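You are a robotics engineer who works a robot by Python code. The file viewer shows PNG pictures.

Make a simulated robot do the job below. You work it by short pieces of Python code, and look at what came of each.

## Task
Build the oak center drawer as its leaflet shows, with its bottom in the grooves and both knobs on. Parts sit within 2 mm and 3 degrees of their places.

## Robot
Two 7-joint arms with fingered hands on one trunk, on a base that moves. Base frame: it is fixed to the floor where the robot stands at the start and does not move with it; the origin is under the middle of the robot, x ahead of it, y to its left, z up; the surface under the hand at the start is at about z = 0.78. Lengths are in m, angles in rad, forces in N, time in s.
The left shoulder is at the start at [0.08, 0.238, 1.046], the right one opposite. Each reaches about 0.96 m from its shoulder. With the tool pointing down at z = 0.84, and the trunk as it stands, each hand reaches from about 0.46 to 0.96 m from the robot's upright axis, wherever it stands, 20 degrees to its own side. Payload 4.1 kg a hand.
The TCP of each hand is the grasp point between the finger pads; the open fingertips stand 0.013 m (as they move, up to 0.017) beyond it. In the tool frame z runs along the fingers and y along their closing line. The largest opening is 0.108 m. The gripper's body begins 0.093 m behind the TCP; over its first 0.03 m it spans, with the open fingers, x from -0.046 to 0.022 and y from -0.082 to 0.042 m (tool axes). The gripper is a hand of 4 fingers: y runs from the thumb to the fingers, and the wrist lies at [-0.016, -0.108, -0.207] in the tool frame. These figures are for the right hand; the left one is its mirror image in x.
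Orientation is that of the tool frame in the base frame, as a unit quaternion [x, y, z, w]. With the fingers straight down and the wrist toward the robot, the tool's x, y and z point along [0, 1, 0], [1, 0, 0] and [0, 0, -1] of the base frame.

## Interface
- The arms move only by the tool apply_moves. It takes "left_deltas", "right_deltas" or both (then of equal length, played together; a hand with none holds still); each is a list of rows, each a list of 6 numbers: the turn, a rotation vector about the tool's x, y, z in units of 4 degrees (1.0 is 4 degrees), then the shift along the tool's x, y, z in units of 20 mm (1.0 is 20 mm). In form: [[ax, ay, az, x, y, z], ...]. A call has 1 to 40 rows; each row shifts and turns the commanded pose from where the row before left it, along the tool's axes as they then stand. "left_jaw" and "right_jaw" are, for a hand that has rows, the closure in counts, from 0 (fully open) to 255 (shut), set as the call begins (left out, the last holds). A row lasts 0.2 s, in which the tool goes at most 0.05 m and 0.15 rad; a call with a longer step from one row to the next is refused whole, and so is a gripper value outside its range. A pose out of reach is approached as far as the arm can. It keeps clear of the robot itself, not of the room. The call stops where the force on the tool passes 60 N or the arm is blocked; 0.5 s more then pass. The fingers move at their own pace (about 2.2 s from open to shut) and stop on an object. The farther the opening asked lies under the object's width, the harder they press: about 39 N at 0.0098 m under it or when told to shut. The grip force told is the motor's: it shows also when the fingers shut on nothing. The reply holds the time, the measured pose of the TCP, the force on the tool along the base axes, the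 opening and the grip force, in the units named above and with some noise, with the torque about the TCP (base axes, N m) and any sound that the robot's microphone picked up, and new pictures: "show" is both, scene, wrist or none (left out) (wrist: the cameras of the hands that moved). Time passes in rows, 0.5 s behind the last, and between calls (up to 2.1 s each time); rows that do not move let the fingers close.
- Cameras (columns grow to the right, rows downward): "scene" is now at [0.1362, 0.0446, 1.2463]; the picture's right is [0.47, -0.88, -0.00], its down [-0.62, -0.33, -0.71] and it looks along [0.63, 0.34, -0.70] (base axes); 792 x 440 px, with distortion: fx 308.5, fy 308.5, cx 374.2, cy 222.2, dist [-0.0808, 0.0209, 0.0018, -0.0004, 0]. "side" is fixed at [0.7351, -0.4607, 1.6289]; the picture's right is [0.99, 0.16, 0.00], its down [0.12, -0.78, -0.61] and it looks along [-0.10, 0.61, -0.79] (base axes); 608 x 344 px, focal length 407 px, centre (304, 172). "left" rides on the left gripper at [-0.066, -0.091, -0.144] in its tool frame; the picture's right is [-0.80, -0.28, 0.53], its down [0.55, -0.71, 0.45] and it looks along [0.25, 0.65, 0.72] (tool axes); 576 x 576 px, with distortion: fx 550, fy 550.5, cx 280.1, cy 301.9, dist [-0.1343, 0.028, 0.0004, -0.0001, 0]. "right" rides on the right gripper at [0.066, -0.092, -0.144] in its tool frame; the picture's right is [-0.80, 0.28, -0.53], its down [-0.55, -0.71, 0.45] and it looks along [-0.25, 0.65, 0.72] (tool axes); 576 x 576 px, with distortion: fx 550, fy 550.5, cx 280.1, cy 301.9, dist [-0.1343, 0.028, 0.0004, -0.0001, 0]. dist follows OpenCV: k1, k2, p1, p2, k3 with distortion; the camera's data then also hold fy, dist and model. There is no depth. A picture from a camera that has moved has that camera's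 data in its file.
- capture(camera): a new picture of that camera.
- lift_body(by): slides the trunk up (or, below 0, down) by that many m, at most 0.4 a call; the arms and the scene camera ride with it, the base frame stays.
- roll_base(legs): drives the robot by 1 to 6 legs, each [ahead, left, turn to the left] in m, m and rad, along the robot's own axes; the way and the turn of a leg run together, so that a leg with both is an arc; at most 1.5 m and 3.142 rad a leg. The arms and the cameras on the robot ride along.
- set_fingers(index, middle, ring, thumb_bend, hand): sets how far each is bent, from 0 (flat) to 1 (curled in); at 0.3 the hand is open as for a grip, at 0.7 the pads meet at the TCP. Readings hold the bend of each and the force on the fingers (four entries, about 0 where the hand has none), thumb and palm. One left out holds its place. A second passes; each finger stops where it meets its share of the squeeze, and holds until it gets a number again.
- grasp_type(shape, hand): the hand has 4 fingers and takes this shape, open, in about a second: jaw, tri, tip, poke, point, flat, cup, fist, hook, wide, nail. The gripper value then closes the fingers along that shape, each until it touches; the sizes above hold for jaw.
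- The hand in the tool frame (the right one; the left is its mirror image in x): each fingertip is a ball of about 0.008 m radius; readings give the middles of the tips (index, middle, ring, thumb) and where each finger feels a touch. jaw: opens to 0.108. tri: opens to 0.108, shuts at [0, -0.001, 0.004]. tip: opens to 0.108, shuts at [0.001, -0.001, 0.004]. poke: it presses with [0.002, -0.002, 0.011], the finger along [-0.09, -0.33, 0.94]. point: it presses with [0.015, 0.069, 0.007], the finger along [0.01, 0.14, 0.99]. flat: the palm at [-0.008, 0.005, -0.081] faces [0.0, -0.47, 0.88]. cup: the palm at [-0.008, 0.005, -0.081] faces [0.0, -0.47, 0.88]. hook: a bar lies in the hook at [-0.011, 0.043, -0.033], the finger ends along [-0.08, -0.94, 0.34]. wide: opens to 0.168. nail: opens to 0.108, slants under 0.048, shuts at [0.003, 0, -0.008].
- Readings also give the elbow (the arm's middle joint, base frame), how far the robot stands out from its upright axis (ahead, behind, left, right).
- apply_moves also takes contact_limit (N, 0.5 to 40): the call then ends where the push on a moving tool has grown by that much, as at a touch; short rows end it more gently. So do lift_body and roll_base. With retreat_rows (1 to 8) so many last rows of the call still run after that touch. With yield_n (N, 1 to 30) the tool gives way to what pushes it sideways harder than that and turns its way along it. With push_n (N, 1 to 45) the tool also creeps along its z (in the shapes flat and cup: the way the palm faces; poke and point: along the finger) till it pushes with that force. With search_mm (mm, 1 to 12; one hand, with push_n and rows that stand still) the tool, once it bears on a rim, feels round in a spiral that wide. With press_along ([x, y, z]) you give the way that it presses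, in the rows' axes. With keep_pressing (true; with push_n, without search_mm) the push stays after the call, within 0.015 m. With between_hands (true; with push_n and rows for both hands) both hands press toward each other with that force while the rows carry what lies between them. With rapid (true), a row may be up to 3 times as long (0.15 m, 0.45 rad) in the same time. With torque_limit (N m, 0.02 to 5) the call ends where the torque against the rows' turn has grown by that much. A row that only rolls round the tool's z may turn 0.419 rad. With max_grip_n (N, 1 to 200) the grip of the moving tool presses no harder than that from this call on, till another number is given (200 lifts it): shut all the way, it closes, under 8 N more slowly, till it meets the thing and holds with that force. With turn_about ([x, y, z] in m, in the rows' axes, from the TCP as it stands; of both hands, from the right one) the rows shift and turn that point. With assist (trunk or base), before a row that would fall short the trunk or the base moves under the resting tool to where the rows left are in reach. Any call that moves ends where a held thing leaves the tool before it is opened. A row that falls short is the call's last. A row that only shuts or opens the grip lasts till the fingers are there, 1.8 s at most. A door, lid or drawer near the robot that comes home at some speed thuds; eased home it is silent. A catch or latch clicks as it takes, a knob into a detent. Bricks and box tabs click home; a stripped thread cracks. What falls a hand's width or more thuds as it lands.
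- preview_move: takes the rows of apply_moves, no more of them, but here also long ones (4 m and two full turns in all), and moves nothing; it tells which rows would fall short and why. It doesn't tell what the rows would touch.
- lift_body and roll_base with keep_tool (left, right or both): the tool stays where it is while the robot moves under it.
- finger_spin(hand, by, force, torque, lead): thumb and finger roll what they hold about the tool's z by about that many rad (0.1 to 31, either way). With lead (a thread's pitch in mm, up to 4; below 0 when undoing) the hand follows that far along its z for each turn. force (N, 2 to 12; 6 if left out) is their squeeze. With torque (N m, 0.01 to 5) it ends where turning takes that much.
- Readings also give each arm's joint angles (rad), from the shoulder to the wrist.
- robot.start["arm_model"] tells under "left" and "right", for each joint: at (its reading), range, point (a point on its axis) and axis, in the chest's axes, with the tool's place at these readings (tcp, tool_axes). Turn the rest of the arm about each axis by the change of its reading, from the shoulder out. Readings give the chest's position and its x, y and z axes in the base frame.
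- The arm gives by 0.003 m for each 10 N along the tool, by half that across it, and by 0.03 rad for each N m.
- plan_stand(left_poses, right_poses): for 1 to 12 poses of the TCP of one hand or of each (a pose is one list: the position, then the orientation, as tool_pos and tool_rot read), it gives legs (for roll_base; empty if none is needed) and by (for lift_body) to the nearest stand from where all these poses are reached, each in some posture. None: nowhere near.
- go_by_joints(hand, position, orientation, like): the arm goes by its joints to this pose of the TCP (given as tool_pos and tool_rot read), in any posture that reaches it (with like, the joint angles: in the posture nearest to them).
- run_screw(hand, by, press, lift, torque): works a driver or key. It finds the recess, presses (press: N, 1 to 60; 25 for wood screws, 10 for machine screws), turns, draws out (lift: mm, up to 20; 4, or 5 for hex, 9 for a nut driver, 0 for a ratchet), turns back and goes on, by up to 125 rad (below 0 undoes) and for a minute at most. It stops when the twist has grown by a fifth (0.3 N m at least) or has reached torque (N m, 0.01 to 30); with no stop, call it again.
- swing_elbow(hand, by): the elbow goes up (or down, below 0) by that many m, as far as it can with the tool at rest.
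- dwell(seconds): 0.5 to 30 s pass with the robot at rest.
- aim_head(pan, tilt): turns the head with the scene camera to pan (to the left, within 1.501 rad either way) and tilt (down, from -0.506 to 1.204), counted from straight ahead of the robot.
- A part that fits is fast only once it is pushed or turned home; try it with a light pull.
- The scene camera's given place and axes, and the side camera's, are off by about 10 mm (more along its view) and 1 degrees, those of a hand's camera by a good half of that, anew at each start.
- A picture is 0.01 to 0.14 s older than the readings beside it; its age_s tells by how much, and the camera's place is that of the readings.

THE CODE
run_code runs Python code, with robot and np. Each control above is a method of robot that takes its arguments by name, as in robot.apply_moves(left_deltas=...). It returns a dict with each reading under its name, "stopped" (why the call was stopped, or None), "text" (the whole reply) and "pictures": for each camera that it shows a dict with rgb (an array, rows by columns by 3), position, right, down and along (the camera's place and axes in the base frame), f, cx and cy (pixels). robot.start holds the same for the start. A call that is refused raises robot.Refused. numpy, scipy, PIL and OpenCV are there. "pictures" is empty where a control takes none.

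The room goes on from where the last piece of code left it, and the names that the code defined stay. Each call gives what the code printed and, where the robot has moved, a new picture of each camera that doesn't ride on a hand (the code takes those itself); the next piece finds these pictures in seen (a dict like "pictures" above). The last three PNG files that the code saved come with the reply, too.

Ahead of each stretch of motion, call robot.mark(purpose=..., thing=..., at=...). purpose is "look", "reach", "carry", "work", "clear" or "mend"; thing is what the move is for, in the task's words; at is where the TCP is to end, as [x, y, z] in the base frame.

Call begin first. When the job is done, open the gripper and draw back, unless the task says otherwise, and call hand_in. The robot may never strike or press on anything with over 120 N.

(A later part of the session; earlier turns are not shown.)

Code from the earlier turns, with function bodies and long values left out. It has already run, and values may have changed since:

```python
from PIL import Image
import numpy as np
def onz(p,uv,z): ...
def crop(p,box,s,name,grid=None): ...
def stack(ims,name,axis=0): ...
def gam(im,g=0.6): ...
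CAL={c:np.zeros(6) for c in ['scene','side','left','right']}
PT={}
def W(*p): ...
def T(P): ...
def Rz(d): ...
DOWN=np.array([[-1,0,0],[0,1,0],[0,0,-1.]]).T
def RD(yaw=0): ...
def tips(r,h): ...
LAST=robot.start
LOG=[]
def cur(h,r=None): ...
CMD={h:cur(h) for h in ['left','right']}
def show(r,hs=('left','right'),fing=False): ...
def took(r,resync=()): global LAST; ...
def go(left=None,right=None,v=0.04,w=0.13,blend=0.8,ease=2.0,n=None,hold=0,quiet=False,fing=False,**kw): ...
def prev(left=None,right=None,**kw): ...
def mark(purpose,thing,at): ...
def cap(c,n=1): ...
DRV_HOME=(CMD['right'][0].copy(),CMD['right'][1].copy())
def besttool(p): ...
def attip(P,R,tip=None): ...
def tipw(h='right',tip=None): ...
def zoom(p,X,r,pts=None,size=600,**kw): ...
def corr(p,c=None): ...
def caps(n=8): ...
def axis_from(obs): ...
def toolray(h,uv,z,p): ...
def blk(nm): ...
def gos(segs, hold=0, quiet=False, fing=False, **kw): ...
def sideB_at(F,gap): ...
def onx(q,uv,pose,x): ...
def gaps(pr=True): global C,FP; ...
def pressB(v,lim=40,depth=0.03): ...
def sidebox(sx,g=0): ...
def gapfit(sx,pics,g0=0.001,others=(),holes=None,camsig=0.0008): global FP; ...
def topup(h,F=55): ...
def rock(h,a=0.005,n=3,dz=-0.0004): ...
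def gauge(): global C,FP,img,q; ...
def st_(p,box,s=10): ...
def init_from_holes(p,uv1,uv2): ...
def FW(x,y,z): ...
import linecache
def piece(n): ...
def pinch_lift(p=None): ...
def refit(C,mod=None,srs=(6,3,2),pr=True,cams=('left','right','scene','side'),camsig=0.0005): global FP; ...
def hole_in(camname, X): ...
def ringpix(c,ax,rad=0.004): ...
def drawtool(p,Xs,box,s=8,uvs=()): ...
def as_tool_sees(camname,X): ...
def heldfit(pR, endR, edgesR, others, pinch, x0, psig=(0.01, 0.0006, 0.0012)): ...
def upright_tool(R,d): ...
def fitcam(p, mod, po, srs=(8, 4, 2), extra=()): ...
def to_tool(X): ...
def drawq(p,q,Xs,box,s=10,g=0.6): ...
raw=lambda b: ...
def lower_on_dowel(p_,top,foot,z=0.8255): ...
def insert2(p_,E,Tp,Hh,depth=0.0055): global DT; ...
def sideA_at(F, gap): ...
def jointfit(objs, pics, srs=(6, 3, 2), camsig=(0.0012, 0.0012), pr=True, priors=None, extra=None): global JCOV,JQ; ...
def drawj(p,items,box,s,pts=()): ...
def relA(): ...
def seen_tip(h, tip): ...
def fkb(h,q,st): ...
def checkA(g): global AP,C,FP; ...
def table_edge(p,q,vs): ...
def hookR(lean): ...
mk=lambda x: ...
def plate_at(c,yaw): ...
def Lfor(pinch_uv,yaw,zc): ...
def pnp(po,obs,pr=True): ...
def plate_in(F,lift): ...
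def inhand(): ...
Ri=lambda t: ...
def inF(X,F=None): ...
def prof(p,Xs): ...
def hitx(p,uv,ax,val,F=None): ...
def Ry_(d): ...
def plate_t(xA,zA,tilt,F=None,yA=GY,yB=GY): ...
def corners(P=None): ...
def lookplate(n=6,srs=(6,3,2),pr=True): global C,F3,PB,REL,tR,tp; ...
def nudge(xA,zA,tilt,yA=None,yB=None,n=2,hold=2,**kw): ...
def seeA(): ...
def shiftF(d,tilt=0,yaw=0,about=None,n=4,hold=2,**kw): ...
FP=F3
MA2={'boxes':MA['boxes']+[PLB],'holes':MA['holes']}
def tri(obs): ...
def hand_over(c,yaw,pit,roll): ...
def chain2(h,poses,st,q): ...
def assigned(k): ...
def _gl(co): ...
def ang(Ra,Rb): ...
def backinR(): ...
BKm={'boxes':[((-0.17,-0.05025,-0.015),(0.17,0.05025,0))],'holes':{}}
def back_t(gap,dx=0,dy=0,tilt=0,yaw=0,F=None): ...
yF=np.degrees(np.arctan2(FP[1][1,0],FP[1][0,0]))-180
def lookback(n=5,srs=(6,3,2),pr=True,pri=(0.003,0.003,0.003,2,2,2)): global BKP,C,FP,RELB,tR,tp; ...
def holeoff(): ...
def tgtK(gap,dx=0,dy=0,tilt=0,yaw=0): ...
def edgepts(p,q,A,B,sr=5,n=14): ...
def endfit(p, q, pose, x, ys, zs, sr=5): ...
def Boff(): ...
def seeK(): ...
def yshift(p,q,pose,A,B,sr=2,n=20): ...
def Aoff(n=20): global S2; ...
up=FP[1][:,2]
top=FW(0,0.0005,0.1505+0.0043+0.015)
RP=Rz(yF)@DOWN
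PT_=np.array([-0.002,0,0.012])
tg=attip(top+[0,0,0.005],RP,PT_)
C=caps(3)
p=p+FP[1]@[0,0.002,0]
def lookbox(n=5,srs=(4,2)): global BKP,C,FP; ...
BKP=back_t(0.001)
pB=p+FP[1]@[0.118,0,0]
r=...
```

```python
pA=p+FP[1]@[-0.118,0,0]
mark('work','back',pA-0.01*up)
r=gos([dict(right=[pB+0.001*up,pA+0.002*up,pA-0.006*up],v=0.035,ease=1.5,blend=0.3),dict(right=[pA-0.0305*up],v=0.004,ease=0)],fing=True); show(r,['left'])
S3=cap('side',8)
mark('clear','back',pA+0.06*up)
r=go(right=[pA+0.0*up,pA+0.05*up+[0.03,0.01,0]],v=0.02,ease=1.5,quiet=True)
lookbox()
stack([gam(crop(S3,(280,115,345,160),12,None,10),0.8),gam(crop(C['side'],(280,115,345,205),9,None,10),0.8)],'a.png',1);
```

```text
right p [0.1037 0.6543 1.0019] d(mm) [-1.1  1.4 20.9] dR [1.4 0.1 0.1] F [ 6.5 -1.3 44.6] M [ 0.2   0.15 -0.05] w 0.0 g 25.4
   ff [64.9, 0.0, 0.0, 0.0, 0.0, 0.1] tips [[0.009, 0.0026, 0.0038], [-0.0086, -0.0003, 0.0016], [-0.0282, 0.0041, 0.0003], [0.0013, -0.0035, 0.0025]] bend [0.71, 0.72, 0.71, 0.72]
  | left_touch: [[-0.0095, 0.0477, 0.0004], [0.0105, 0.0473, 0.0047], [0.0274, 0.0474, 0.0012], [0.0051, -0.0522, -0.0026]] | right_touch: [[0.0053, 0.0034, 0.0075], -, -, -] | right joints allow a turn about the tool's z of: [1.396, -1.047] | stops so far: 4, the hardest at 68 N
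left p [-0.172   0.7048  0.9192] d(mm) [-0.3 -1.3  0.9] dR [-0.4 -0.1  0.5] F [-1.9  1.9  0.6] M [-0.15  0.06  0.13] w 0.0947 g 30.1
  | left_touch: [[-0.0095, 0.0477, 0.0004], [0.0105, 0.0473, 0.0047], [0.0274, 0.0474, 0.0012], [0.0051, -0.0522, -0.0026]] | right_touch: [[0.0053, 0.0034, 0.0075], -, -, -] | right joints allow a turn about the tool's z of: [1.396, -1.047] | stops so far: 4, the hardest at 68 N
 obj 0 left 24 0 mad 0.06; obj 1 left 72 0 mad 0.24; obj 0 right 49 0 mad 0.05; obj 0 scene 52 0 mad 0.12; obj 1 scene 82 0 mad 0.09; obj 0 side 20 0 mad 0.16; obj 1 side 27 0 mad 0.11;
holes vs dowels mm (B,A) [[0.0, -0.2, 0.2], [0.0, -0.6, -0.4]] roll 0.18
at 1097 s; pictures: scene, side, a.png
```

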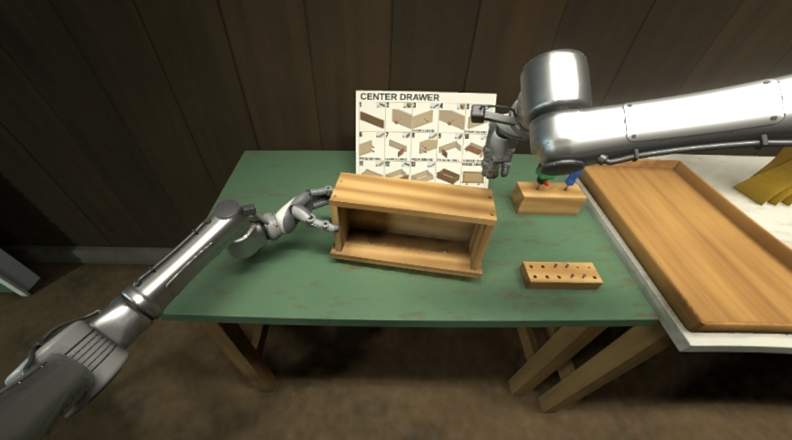

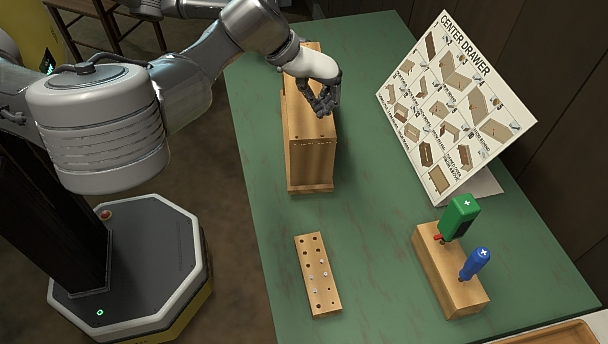

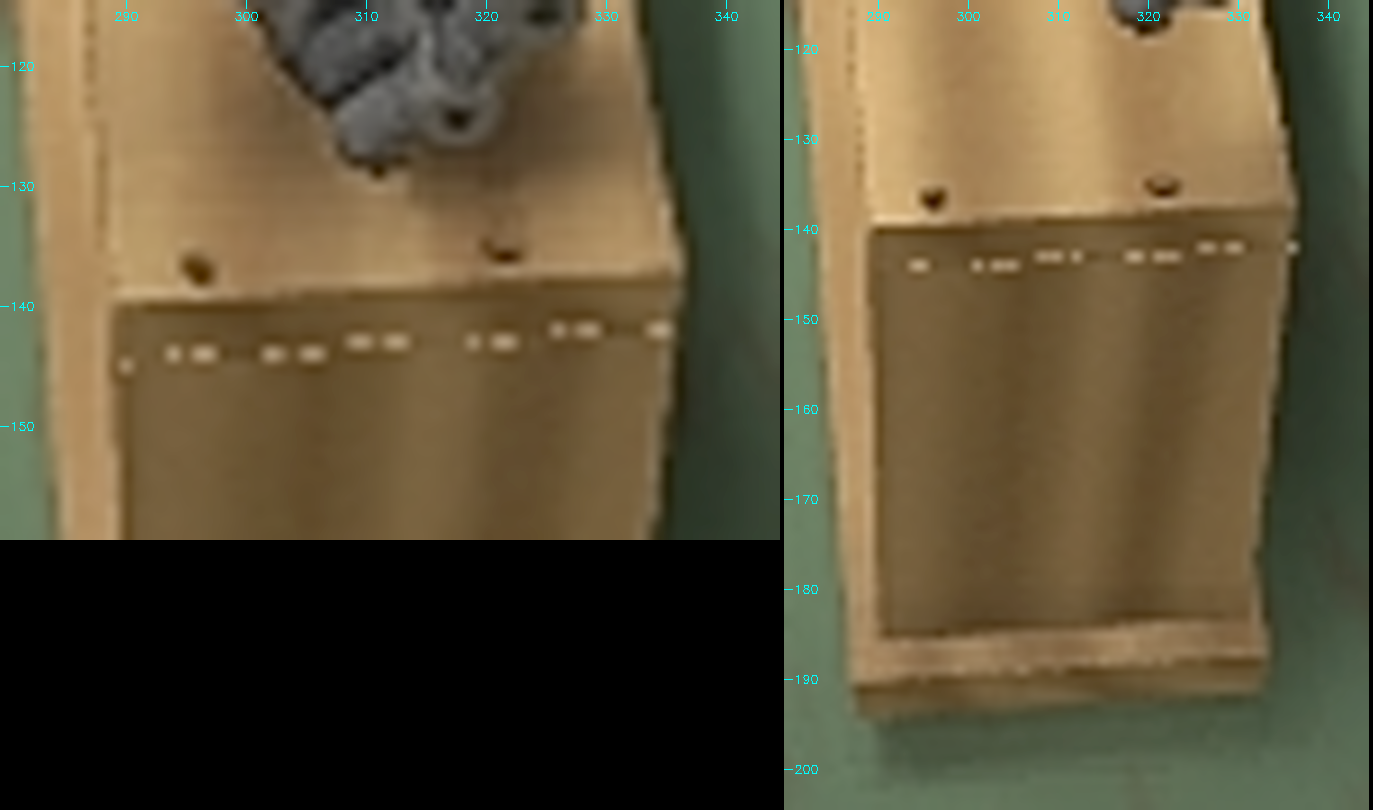

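```python
print(LAST['t'],cur('right')[0],cur('left')[0],LAST['left_grasp_force'])
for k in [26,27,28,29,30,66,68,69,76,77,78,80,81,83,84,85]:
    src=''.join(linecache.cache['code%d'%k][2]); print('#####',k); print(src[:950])
```

```text
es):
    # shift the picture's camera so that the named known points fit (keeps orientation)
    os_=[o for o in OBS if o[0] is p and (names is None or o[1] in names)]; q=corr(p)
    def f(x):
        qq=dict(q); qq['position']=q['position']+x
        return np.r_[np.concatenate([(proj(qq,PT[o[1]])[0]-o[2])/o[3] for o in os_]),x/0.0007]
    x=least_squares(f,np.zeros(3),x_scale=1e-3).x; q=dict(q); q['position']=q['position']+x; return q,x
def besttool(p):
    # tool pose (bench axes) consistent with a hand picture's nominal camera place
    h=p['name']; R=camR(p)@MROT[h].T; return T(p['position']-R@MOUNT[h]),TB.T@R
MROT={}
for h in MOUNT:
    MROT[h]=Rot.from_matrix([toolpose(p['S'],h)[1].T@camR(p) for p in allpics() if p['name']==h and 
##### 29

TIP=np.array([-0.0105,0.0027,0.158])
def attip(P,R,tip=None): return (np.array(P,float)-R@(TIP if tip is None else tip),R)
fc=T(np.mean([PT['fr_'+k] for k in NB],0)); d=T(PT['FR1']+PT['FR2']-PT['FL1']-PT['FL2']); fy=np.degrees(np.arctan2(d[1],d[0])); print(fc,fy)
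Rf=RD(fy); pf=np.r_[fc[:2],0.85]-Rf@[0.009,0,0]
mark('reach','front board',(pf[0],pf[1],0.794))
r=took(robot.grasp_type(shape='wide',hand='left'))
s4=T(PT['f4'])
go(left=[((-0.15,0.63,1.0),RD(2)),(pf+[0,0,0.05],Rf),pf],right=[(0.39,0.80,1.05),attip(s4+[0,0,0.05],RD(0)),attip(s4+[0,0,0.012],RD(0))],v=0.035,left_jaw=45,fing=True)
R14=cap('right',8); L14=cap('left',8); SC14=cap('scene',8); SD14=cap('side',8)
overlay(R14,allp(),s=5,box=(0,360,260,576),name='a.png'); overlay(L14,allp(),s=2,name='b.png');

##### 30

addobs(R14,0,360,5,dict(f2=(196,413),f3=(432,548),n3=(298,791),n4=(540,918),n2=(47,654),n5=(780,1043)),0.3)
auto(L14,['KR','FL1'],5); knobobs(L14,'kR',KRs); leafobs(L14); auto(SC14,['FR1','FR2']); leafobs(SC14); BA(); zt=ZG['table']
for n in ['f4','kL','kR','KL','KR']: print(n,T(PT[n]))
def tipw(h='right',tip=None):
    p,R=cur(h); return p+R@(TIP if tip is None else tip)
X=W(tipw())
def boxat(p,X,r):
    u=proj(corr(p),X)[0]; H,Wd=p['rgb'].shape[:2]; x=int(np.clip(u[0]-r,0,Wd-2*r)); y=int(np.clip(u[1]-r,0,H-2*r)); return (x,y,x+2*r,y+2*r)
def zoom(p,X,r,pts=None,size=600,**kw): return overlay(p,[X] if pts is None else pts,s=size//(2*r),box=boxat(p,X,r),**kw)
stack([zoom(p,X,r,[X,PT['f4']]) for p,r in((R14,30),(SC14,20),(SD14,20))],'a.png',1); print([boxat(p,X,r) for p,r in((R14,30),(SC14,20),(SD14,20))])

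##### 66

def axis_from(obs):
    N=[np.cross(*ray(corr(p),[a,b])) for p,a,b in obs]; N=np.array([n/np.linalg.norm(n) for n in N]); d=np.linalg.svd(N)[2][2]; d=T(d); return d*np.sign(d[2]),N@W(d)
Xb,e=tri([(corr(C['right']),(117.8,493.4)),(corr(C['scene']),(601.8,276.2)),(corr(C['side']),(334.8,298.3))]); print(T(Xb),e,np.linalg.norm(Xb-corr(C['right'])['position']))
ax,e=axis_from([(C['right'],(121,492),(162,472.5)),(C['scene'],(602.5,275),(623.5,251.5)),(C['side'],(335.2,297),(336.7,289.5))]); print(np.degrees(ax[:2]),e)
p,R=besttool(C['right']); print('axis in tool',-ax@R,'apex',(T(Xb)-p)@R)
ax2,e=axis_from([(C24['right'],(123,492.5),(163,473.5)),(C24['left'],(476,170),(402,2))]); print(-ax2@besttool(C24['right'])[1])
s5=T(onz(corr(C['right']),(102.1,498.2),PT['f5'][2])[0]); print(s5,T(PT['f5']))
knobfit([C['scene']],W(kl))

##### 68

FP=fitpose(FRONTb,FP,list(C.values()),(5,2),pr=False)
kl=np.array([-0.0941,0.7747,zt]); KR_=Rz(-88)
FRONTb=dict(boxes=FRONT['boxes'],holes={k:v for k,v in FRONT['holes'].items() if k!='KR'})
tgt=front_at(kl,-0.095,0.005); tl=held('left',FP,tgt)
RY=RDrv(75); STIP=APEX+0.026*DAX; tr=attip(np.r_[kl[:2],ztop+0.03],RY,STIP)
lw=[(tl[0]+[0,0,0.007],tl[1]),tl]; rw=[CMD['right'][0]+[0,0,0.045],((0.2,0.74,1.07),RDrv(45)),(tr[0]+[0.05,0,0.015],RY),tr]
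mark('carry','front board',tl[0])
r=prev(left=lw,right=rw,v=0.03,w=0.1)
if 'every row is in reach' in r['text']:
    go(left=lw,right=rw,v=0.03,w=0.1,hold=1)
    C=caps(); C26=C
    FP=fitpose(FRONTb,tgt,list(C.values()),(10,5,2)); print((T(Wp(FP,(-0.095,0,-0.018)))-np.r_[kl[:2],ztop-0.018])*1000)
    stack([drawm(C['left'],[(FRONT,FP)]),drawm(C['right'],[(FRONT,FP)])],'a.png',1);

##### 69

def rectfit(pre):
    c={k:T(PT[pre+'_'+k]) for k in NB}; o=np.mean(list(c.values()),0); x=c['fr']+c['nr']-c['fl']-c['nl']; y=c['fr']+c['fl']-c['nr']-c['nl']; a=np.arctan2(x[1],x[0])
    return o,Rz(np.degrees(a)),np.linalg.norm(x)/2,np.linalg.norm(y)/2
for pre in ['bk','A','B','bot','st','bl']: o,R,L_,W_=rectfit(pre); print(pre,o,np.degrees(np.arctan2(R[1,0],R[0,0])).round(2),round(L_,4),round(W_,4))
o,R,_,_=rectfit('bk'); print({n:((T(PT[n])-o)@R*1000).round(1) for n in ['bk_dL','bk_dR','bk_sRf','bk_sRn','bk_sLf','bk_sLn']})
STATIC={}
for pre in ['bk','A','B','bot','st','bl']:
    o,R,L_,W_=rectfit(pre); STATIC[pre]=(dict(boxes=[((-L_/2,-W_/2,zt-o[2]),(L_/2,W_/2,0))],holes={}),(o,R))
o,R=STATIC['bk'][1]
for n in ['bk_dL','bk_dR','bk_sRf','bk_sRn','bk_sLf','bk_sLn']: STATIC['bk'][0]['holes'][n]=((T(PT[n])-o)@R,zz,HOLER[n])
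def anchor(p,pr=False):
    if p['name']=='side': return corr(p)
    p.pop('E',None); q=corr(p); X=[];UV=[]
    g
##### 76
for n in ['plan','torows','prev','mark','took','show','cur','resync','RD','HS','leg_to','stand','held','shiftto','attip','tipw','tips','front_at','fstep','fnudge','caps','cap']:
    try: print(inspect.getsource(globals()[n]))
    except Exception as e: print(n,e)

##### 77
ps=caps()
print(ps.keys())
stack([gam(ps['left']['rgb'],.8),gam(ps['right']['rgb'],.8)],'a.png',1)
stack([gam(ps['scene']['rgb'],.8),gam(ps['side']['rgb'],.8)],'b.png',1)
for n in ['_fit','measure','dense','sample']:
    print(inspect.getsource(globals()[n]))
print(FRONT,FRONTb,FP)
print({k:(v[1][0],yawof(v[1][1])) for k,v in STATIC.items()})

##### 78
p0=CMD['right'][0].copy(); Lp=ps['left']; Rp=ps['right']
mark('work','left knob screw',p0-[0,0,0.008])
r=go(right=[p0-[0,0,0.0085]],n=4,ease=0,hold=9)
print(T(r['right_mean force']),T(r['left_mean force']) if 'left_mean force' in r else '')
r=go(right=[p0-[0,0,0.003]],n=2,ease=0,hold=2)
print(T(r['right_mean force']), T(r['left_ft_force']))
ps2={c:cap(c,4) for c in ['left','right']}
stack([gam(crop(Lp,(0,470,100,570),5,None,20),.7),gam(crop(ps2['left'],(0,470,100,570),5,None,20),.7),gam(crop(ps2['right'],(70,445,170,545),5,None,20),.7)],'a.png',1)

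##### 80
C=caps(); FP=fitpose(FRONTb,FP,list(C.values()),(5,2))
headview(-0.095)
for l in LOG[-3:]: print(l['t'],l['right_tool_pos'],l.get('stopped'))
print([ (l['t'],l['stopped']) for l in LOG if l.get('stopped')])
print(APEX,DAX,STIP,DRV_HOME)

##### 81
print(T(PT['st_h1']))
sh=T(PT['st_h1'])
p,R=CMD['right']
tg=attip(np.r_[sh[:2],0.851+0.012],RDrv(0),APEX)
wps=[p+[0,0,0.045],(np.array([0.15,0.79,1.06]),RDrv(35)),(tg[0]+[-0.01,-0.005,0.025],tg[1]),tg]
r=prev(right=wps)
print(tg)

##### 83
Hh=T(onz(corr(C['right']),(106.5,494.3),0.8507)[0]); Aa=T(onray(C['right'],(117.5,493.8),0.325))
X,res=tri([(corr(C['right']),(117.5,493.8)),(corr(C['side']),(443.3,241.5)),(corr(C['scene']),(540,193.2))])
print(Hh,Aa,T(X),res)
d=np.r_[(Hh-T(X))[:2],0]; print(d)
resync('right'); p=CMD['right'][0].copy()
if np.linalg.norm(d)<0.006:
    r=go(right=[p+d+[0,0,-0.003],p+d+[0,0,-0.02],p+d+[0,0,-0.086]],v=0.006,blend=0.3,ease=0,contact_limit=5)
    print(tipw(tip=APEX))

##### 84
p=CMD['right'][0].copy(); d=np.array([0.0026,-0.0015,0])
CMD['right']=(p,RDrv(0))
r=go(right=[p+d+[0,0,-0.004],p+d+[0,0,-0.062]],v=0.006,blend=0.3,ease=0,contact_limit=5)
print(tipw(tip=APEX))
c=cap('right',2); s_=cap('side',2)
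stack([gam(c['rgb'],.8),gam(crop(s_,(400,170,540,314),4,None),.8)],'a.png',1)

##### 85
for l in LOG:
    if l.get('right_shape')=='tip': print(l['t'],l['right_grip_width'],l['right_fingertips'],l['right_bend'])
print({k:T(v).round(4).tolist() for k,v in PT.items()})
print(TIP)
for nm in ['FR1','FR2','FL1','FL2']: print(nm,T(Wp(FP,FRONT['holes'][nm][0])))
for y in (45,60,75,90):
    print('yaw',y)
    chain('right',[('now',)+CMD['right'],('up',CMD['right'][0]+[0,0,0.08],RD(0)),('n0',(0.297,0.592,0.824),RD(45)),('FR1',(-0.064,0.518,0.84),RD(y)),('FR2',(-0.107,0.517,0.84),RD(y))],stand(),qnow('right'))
at 1097 s; pictures: none, as the robot has not moved
```

```python
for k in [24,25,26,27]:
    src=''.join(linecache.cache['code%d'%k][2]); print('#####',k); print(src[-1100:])
print('DRV_HOME',DRV_HOME)
for i,l in enumerate(LOG[:140]):
    if l['t']<430 and (i<30 or l['t']>385) and l.get('right_shape')=='jaw' and 0.3<cur('right',l)[0][0] and cur('right',l)[0][1]>0.8:
        print(i,l['t'],cur('right',l)[0].round(4),l['right_grip_width'],l['right_grasp_force'],l['right_finger forces'],l['right_fingertips'])
for l in LOG:
    if 'turned' in l['text'] and ('screw' in l['text'] or 'driver' in l['text']): print(l['t'],l['text'].splitlines()[-1][:400])
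C=caps(10)
stack([gam(crop(C['side'],(400,180,510,330),6,None,10),0.8),gam(crop(C['scene'],(500,125,610,300),5,None,10),0.8)],'a.png',1);
```

```text
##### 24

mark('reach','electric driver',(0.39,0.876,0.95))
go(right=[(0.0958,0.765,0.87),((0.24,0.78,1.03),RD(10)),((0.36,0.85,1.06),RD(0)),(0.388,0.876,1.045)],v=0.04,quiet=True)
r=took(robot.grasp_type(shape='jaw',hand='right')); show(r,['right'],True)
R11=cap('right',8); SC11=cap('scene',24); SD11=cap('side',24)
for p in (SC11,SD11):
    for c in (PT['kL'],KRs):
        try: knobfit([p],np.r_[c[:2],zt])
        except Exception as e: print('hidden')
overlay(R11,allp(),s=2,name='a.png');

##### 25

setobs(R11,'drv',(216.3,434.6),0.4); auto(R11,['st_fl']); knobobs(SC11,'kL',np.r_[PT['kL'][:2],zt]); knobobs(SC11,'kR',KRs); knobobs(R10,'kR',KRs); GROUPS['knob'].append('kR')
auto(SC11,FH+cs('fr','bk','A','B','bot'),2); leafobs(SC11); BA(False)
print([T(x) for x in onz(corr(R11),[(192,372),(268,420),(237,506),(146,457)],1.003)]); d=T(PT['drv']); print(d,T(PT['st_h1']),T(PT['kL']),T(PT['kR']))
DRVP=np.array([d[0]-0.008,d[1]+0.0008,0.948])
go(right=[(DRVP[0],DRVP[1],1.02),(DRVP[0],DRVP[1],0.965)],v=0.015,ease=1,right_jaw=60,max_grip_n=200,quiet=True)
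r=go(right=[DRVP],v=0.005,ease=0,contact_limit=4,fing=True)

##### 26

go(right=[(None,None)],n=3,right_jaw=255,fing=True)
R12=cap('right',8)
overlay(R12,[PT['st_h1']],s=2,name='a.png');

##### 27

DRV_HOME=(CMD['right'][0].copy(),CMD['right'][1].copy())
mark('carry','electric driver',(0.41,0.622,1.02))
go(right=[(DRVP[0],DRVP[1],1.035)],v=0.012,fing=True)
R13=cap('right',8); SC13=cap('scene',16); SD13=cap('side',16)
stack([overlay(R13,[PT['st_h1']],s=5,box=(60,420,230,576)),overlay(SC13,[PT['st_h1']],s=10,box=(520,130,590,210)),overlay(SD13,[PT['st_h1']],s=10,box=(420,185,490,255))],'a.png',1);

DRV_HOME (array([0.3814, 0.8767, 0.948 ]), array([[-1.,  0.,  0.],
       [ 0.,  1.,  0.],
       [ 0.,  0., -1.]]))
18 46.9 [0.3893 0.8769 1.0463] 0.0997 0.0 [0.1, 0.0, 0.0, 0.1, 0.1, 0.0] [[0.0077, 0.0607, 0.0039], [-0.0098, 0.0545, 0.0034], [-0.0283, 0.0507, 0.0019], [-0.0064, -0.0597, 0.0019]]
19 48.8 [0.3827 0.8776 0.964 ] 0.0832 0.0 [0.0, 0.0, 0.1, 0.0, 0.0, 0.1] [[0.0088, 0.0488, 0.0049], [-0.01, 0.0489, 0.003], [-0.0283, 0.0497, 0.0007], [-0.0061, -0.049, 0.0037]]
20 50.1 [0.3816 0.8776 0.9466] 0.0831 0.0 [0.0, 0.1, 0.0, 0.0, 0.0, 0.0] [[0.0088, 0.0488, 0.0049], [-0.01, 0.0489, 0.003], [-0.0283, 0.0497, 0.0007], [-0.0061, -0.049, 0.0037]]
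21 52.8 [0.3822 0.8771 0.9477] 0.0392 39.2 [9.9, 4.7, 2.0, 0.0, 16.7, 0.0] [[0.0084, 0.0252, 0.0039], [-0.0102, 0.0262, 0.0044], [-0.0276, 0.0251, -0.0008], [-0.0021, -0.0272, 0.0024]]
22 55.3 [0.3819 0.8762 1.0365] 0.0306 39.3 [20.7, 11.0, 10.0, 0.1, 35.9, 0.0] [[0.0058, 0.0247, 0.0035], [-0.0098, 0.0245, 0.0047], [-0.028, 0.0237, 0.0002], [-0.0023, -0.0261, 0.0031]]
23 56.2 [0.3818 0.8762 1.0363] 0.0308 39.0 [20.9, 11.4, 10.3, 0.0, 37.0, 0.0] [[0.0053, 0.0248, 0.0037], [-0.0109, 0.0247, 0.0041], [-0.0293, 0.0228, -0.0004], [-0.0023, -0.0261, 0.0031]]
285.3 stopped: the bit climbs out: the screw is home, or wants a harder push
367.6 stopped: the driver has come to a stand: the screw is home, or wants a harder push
at 1097 s; pictures: a.png
```

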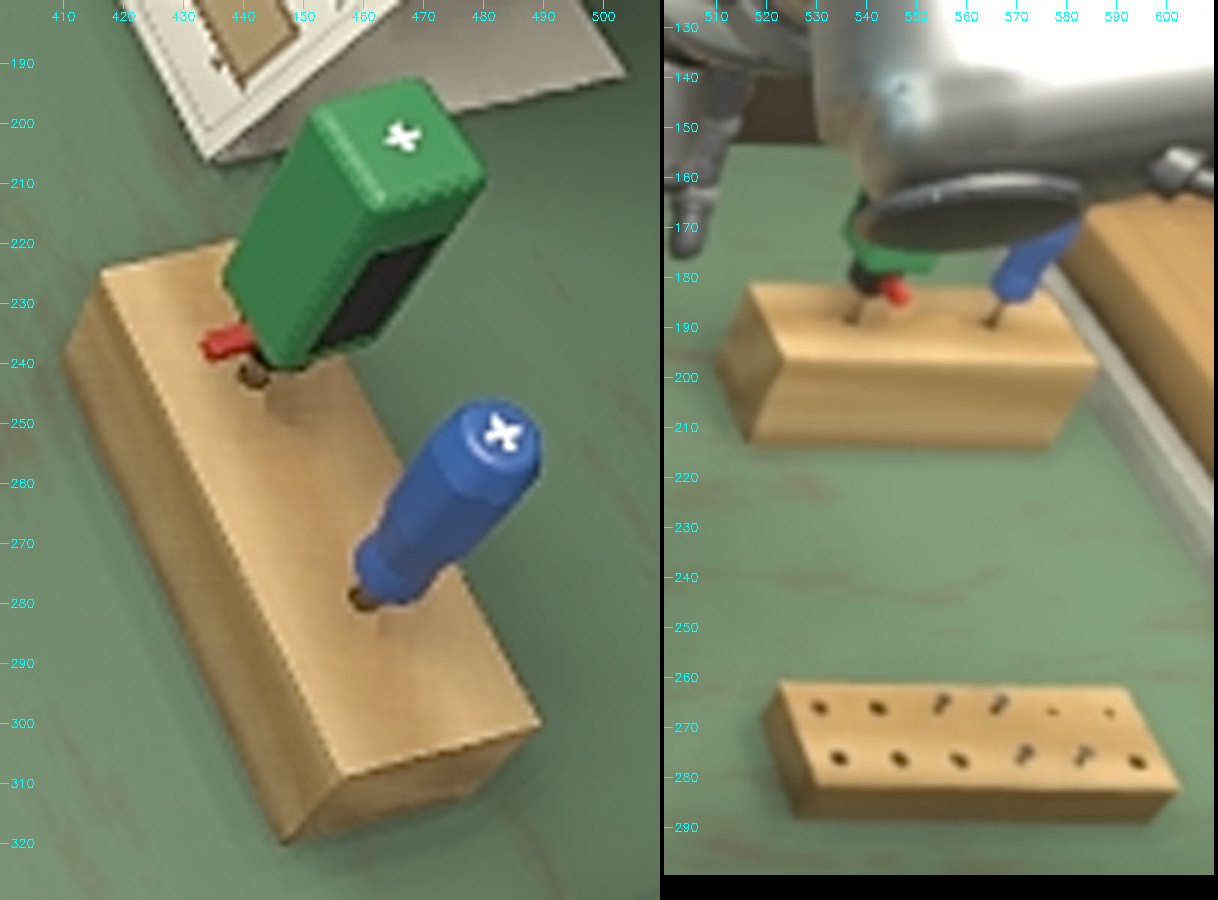

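```python
took(robot.grasp_type(shape='jaw',hand='right'))
wr=[(np.array([0.28,0.77,1.075]),RD(-3)),(np.array([0.365,0.86,1.065]),RD(0)),np.array([0.383,0.877,1.042])]
pv=prev(right=wr+[np.array([0.383,0.877,0.948])])
if 'every row' in pv['text']:
    mark('reach','electric screwdriver',(0.383,0.877,0.948))
    r=go(right=wr,v=0.04,hold=2,right_jaw=60,max_grip_n=200,fing=True)
C=caps(5)
Image.fromarray(gam(crop(C['right'],(100,320,340,576),4,None,10),0.7)).save('a.png')
```

```text
13 rows: every row is in reach
right fingertips at the last pose, as now bent (base frame): [[1.006, 0.028, 0.942], [1.014, 0.012, 0.942], [1.022, -0.006, 0.946], [0.908, -0.032, 0.943]]
right p [0.3809 0.8752 1.0394] d(mm) [-2.1 -1.8 -2.6] dR [ 0.1 -0.2 -0.3] F [-0.4  0.4  0.6] M [ 0.02 -0.03  0.02] w 0.0805 g 0.0
   ff [0.1, 0.0, 0.0, 0.1, 0.0, 0.0] tips [[0.0087, 0.0492, 0.0041], [-0.0097, 0.0487, 0.0041], [-0.028, 0.0499, 0.0005], [-0.0047, -0.0491, 0.003]] bend [0.4, 0.39, 0.39, 0.41]
  | left_mean force: [-0.29, 1.63, 2.31] | left_touch: [[-0.0102, 0.0478, 0.0008], [0.0084, 0.0479, 0.0046], [0.0274, 0.0476, -0.0005], [0.0054, -0.0522, -0.0026]] | right_mean force: [0.35, 0.07, 0.12] | right joints allow a turn about the tool's z of: [1.222, -0.349] | stops so far: 4, the hardest at 68 N
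at 1102 s; pictures: scene, side, a.png
```

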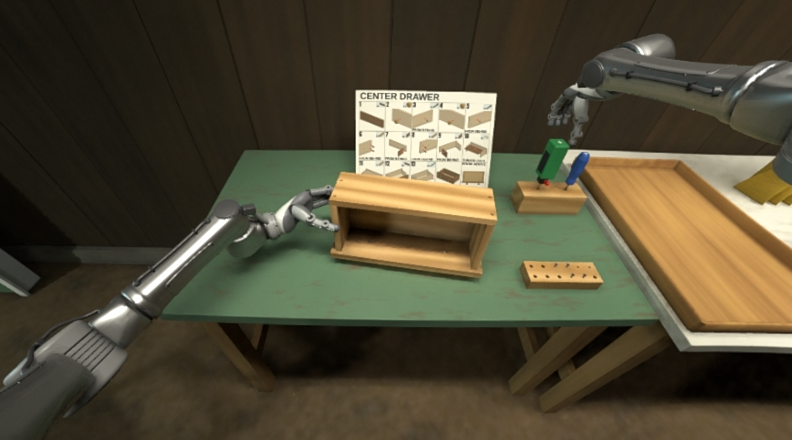

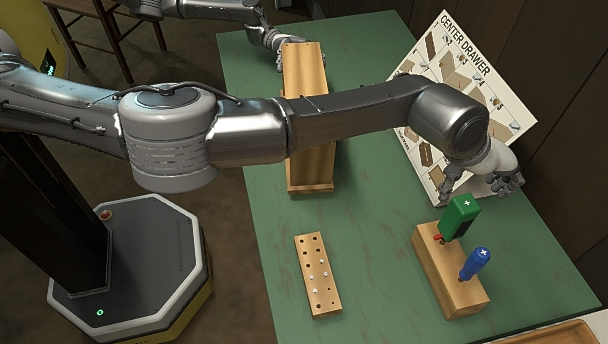

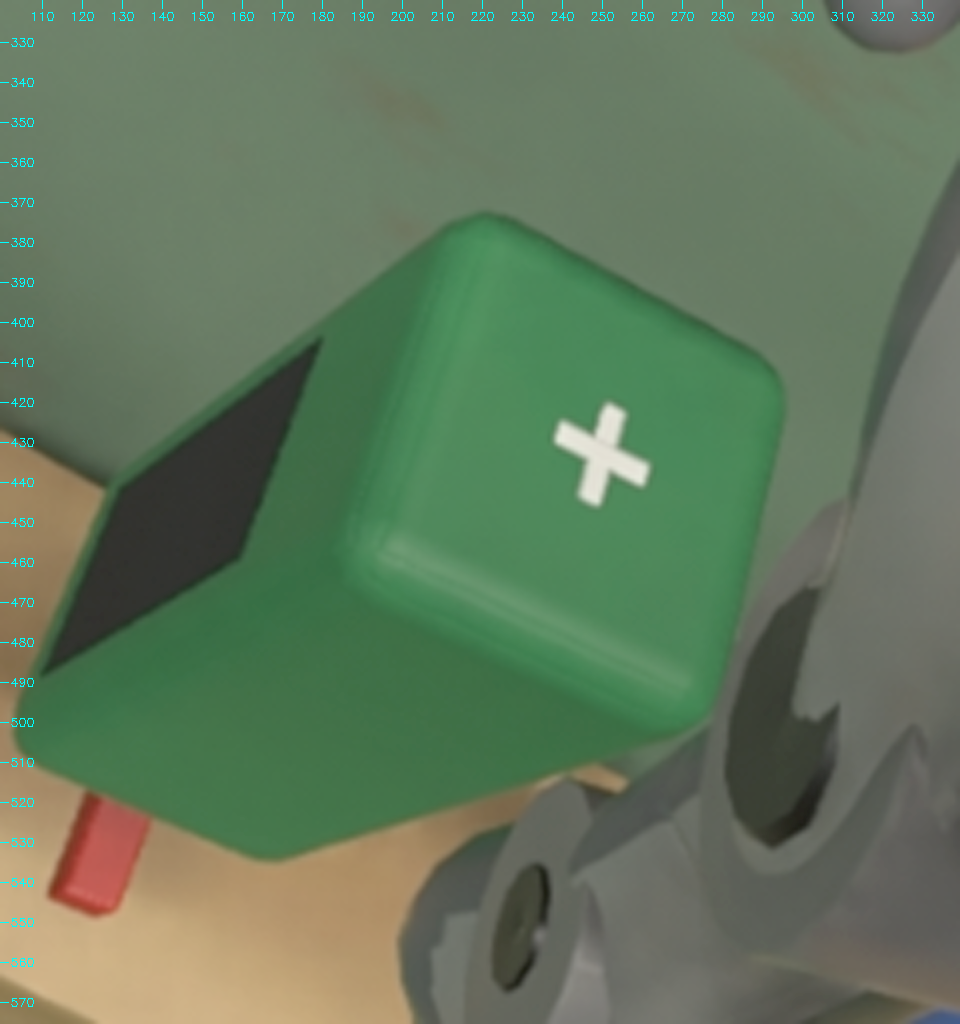

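```python
qR=corr(C['right'],CAL['right'])
Dt,e=tri([(qR,(250,433)),(corr(C['side']),(466.3,202.0))]); print(Dt,e,T(PT['drv']),T(PT['st_h1']))
Dt2=T(onz(qR,(250,433),T(PT['drv'])[2])[0]); a1,a2=[T(x) for x in onz(qR,[(238.7,427.3),(261.2,438.3)],T(PT['drv'])[2])]; b1,b2=[T(x) for x in onz(qR,[(246.8,445.2),(253.6,421.2)],T(PT['drv'])[2])]
yawD=0.5*(np.degrees(np.arctan2(*(a2-a1)[1::-1]))+np.degrees(np.arctan2(*(b2-b1)[1::-1]))-90); print(Dt2,'yaw',yawD)
tp,tR=besttool(C['right']); hole=T(PT['st_h1']); axp=hole+(Dt2-hole)*(0.945-hole[2])/(Dt2[2]-hole[2]); print('axis at grip height',axp,'lean deg',np.degrees((Dt2-hole)[:2]/(Dt2-hole)[2]))
gD=np.r_[axp[:2]+[-0.0065,0.0005],0.948]; pD=gD+0.5*(CMD['right'][0]-tp); print(gD,pD)
if abs(yawD)<8 and np.linalg.norm(gD[:2]-[0.383,0.877])<0.008:
    r=go(right=[(pD+[0,0,0.07],RD(yawD)),pD],v=0.015,ease=1.5,hold=1,contact_limit=6,fing=True)
    if not r['stopped']: r=go(right=[pD],n=7,ease=0,right_jaw=255,max_grip_n=200,fing=True)
c=cap('right',3); Image.fromarray(gam(c['rgb'],0.7)).save('a.png')
```

```text
[0.3915 0.8792 1.0073] [array([-0.1,  0.1]), array([ 0., -0.])] [0.3888 0.8761 1.0062] [0.3898 0.8774 0.8507]
[0.3919 0.8799 1.0062] yaw 4.7185674417049555
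axis at grip height [0.3911 0.8789 0.945 ] lean deg [0.783  0.9164]
[0.3846 0.8794 0.948 ] [0.3856 0.88   0.9491]
right p [0.3854 0.8794 0.9469] d(mm) [-0.2 -0.6 -2.2] dR [-0.3  0.2  0.2] F [ 0.8 -0.7  0.5] M [-0.02  0.03  0.  ] w 0.0805 g 0.0
   ff [0.0, 0.1, 0.0, 0.0, 0.0, 0.0] tips [[0.0087, 0.0492, 0.0041], [-0.0097, 0.0487, 0.0041], [-0.028, 0.0499, 0.0005], [-0.0047, -0.0491, 0.003]] bend [0.4, 0.39, 0.39, 0.41]
  | left_touch: [[-0.0099, 0.0477, 0.0014], [0.0092, 0.0477, 0.0041], [0.0278, 0.0492, 0.0004], [0.0062, -0.0511, -0.0028]] | right joints allow a turn about the tool's z of: [1.222, 0.0] | stops so far: 4, the hardest at 68 N
right p [0.3852 0.8792 0.947 ] d(mm) [-0.4 -0.8 -2.1] dR [-0.5  0.2  0.2] F [-0.2 -0.   1. ] M [-0.05  0.02 -0.01] w 0.0285 g 38.5
   ff [21.6, 10.8, 4.1, 0.0, 37.8, 0.0] tips [[0.0109, 0.0233, 0.0042], [-0.0094, 0.0238, 0.0041], [-0.028, 0.0215, 0.0005], [-0.0024, -0.0277, 0.0031]] bend [0.58, 0.58, 0.6, 0.55]
  | left_mean force: [-0.03, 1.01, 1.53] | left_touch: [[-0.0105, 0.0476, 0.0013], [0.0085, 0.0476, 0.005], [0.027, 0.0485, -0.0003], [0.0062, -0.0516, -0.0039]] | right_mean force: [-0.1, 0.02, 0.07] | right_touch: [[0.0104, 0.0194, 0.0033], [-0.0091, 0.0191, 0.0035], [-0.0244, 0.0176, 0.0006], [-0.002, -0.0229, 0.0025]] | right joints allow a turn about the tool's z of: [1.222, 0.0] | stops so far: 4, the hardest at 68 N
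at 1109 s; pictures: scene, side, a.png
```

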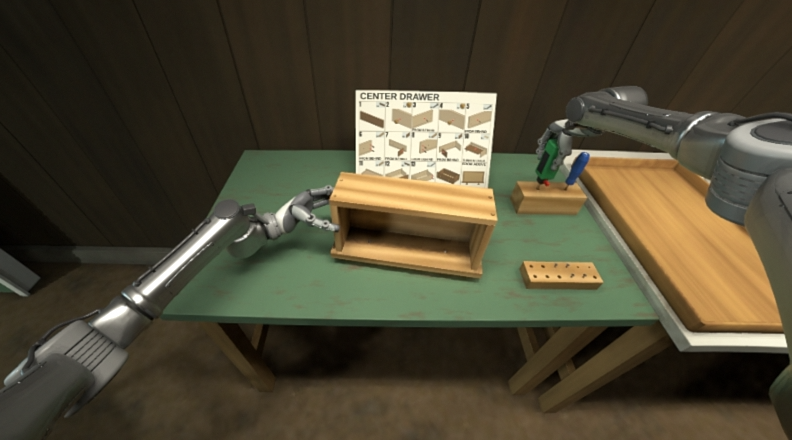

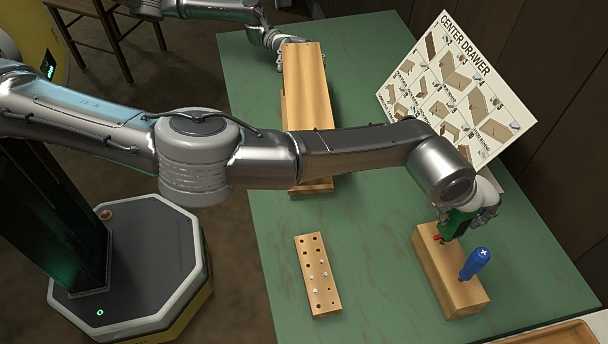

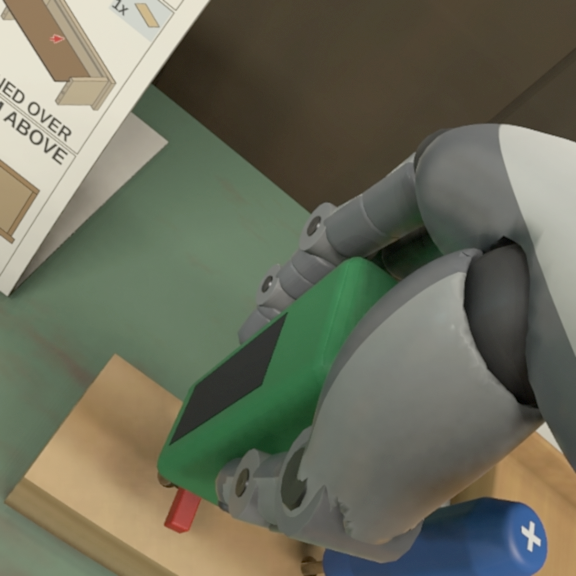

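```python
DRV_HOME=(CMD['right'][0].copy(),CMD['right'][1].copy()); p=CMD['right'][0]
AP0=np.array([-0.0055,-0.0015,0.160]); s0=blk('f2'); print(s0)
tg=attip(np.r_[s0[:2],0.8203+0.016],RD(0),AP0)
wr=[p+[0,0,0.095],(np.array([0.375,0.80,1.06]),RD(3)),(tg[0]+[0,0.015,0.03],tg[1]),tg]
pv=prev(right=wr)
if 'every row' in pv['text']:
    mark('carry','electric screwdriver',tg[0])
    r=gos([dict(right=[p+[0,0,0.075]],v=0.014,ease=1),dict(right=wr,v=0.035)],hold=3,fing=True)
C=caps(10); X=W(tipw(tip=AP0))
stack([zoom(C['right'],X,40,[X,W(s0)],size=640),zoom(C['scene'],X,20,[X,W(s0)],size=640),zoom(C['side'],X,20,[X,W(s0)],size=640)],'a.png',1);
```

```text
[0.3559 0.6246 0.8202]
12 rows: every row is in reach
right fingertips at the last pose, as now bent (base frame): [[0.73, -0.054, 0.991], [0.739, -0.072, 0.991], [0.743, -0.09, 0.995], [0.688, -0.086, 0.992]]
right p [0.3488 0.6259 0.9947] d(mm) [-1.6 -0.2 -1.6] dR [-0.2  0.1 -0.1] F [ 0.   0.3 -2.8] M [ 0.01  0.02 -0.02] w 0.0293 g 39.4
   ff [20.4, 10.7, 9.9, 0.1, 36.8, 0.1] tips [[0.0058, 0.0241, 0.0041], [-0.01, 0.0249, 0.0036], [-0.028, 0.0215, 0.0005], [-0.0024, -0.0277, 0.0031]] bend [0.58, 0.58, 0.6, 0.55]
  | left_mean force: [-0.28, 1.22, 1.93] | left_touch: [[-0.0097, 0.0477, 0.0008], [0.0096, 0.0478, 0.0054], [0.027, 0.0484, 0.0001], [0.0064, -0.0517, -0.0035]] | right_mean force: [0.16, 0.08, -3.36] | right_touch: [[0.0058, 0.02, 0.0046], [-0.0099, 0.0198, 0.0033], [-0.0248, 0.0175, -0.0002], [-0.0021, -0.0231, 0.0037]] | right joints allow a turn about the tool's z of: [2.094, -0.349] | stops so far: 4, the hardest at 68 N
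at 1115 s; pictures: scene, side, a.png
```

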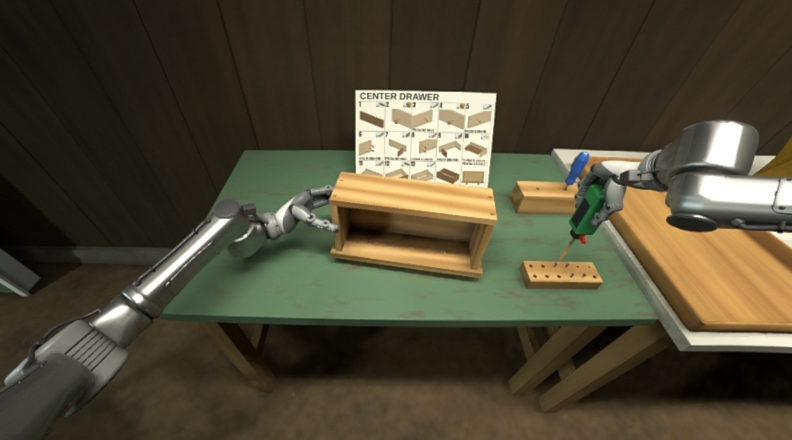

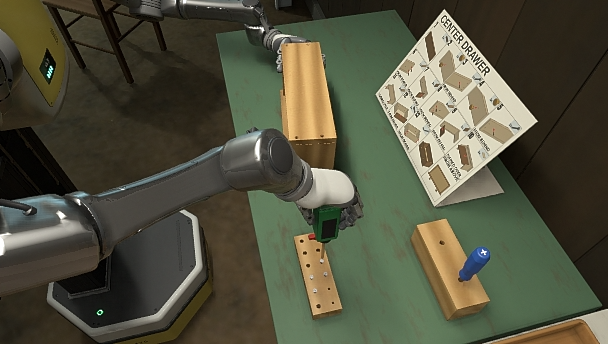

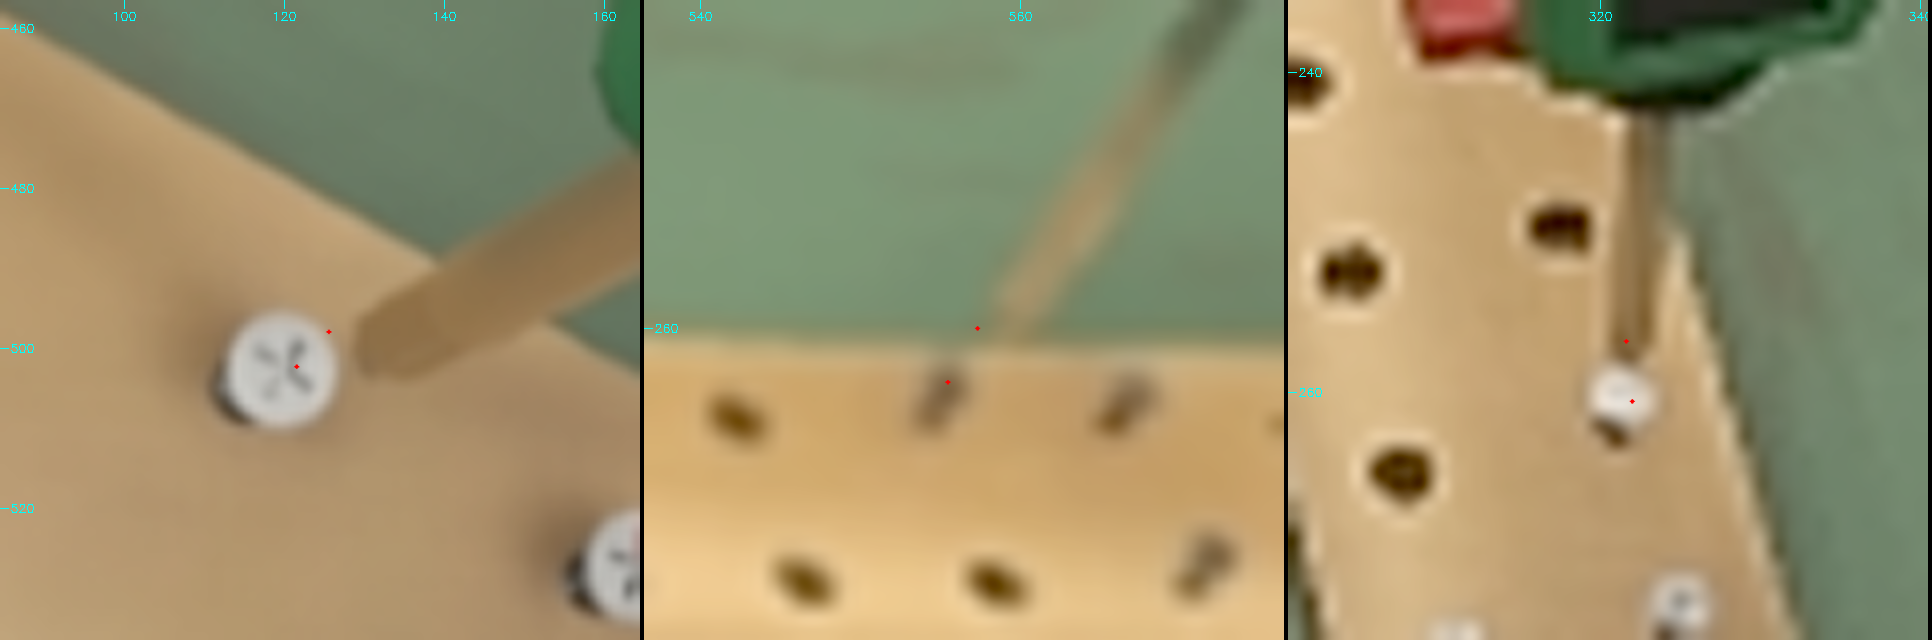

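```python
q3=[corr(C['right'],CAL['right']),corr(C['scene']),corr(C['side'])]
Xa,e=tri(list(zip(q3,[(130.3,500.6),(558.6,260.6),(321.6,258.3)]))); print('apex',Xa,e,np.linalg.norm(W(Xa)-q3[0]['position']))
Xs,e=tri(list(zip(q3,[(119.8,502.6),(555.5,263.5),(321.4,260.3)]))); print('head',Xs,e,T(onz(q3[0],(119.8,502.6),0.8203)[0]))
ax,e=axis_from([(C['right'],(135,498.3),(162,483.2)),(C['scene'],(559.7,258.7),(571.6,239.7)),(C['side'],(321.8,256),(323,243))]); tp,tR=besttool(C['right']); print('axis',np.degrees(ax[:2]),e,'in tool',-ax@tR,'apex in tool',tR.T@(Xa-tp))
for z in(0.160,0.162,0.164): print(z,toolray('right',(130.3,500.6),z,C['right']))
stack([gam(crop(C['right'],(100,400,260,560),6,None,10),0.7),gam(crop(C['scene'],(540,160,640,280),8,None,10),0.7)],'a.png',1);
```

```text
apex [0.3569 0.6231 0.834 ] [array([-0.4,  0.9]), array([-0.1, -0.1]), array([0.1, 0. ])] 0.32532552308999263
head [0.355  0.6235 0.8209] [array([0.5, 0.2]), array([-0.1,  0.1]), array([ 0. , -0.1])] [0.3548 0.6237 0.8203]
axis [-1.1352  0.5729] [ 0.0074 -0.0077 -0.0011] in tool [-0.0228 -0.0055  0.9997] apex in tool [-0.0084 -0.003   0.1609]
0.16 [-0.0082 -0.0027  0.16  ]
0.162 [-0.0086 -0.0021  0.162 ]
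0.164 [-0.0091 -0.0015  0.164 ]
at 1115 s; pictures: a.png
```

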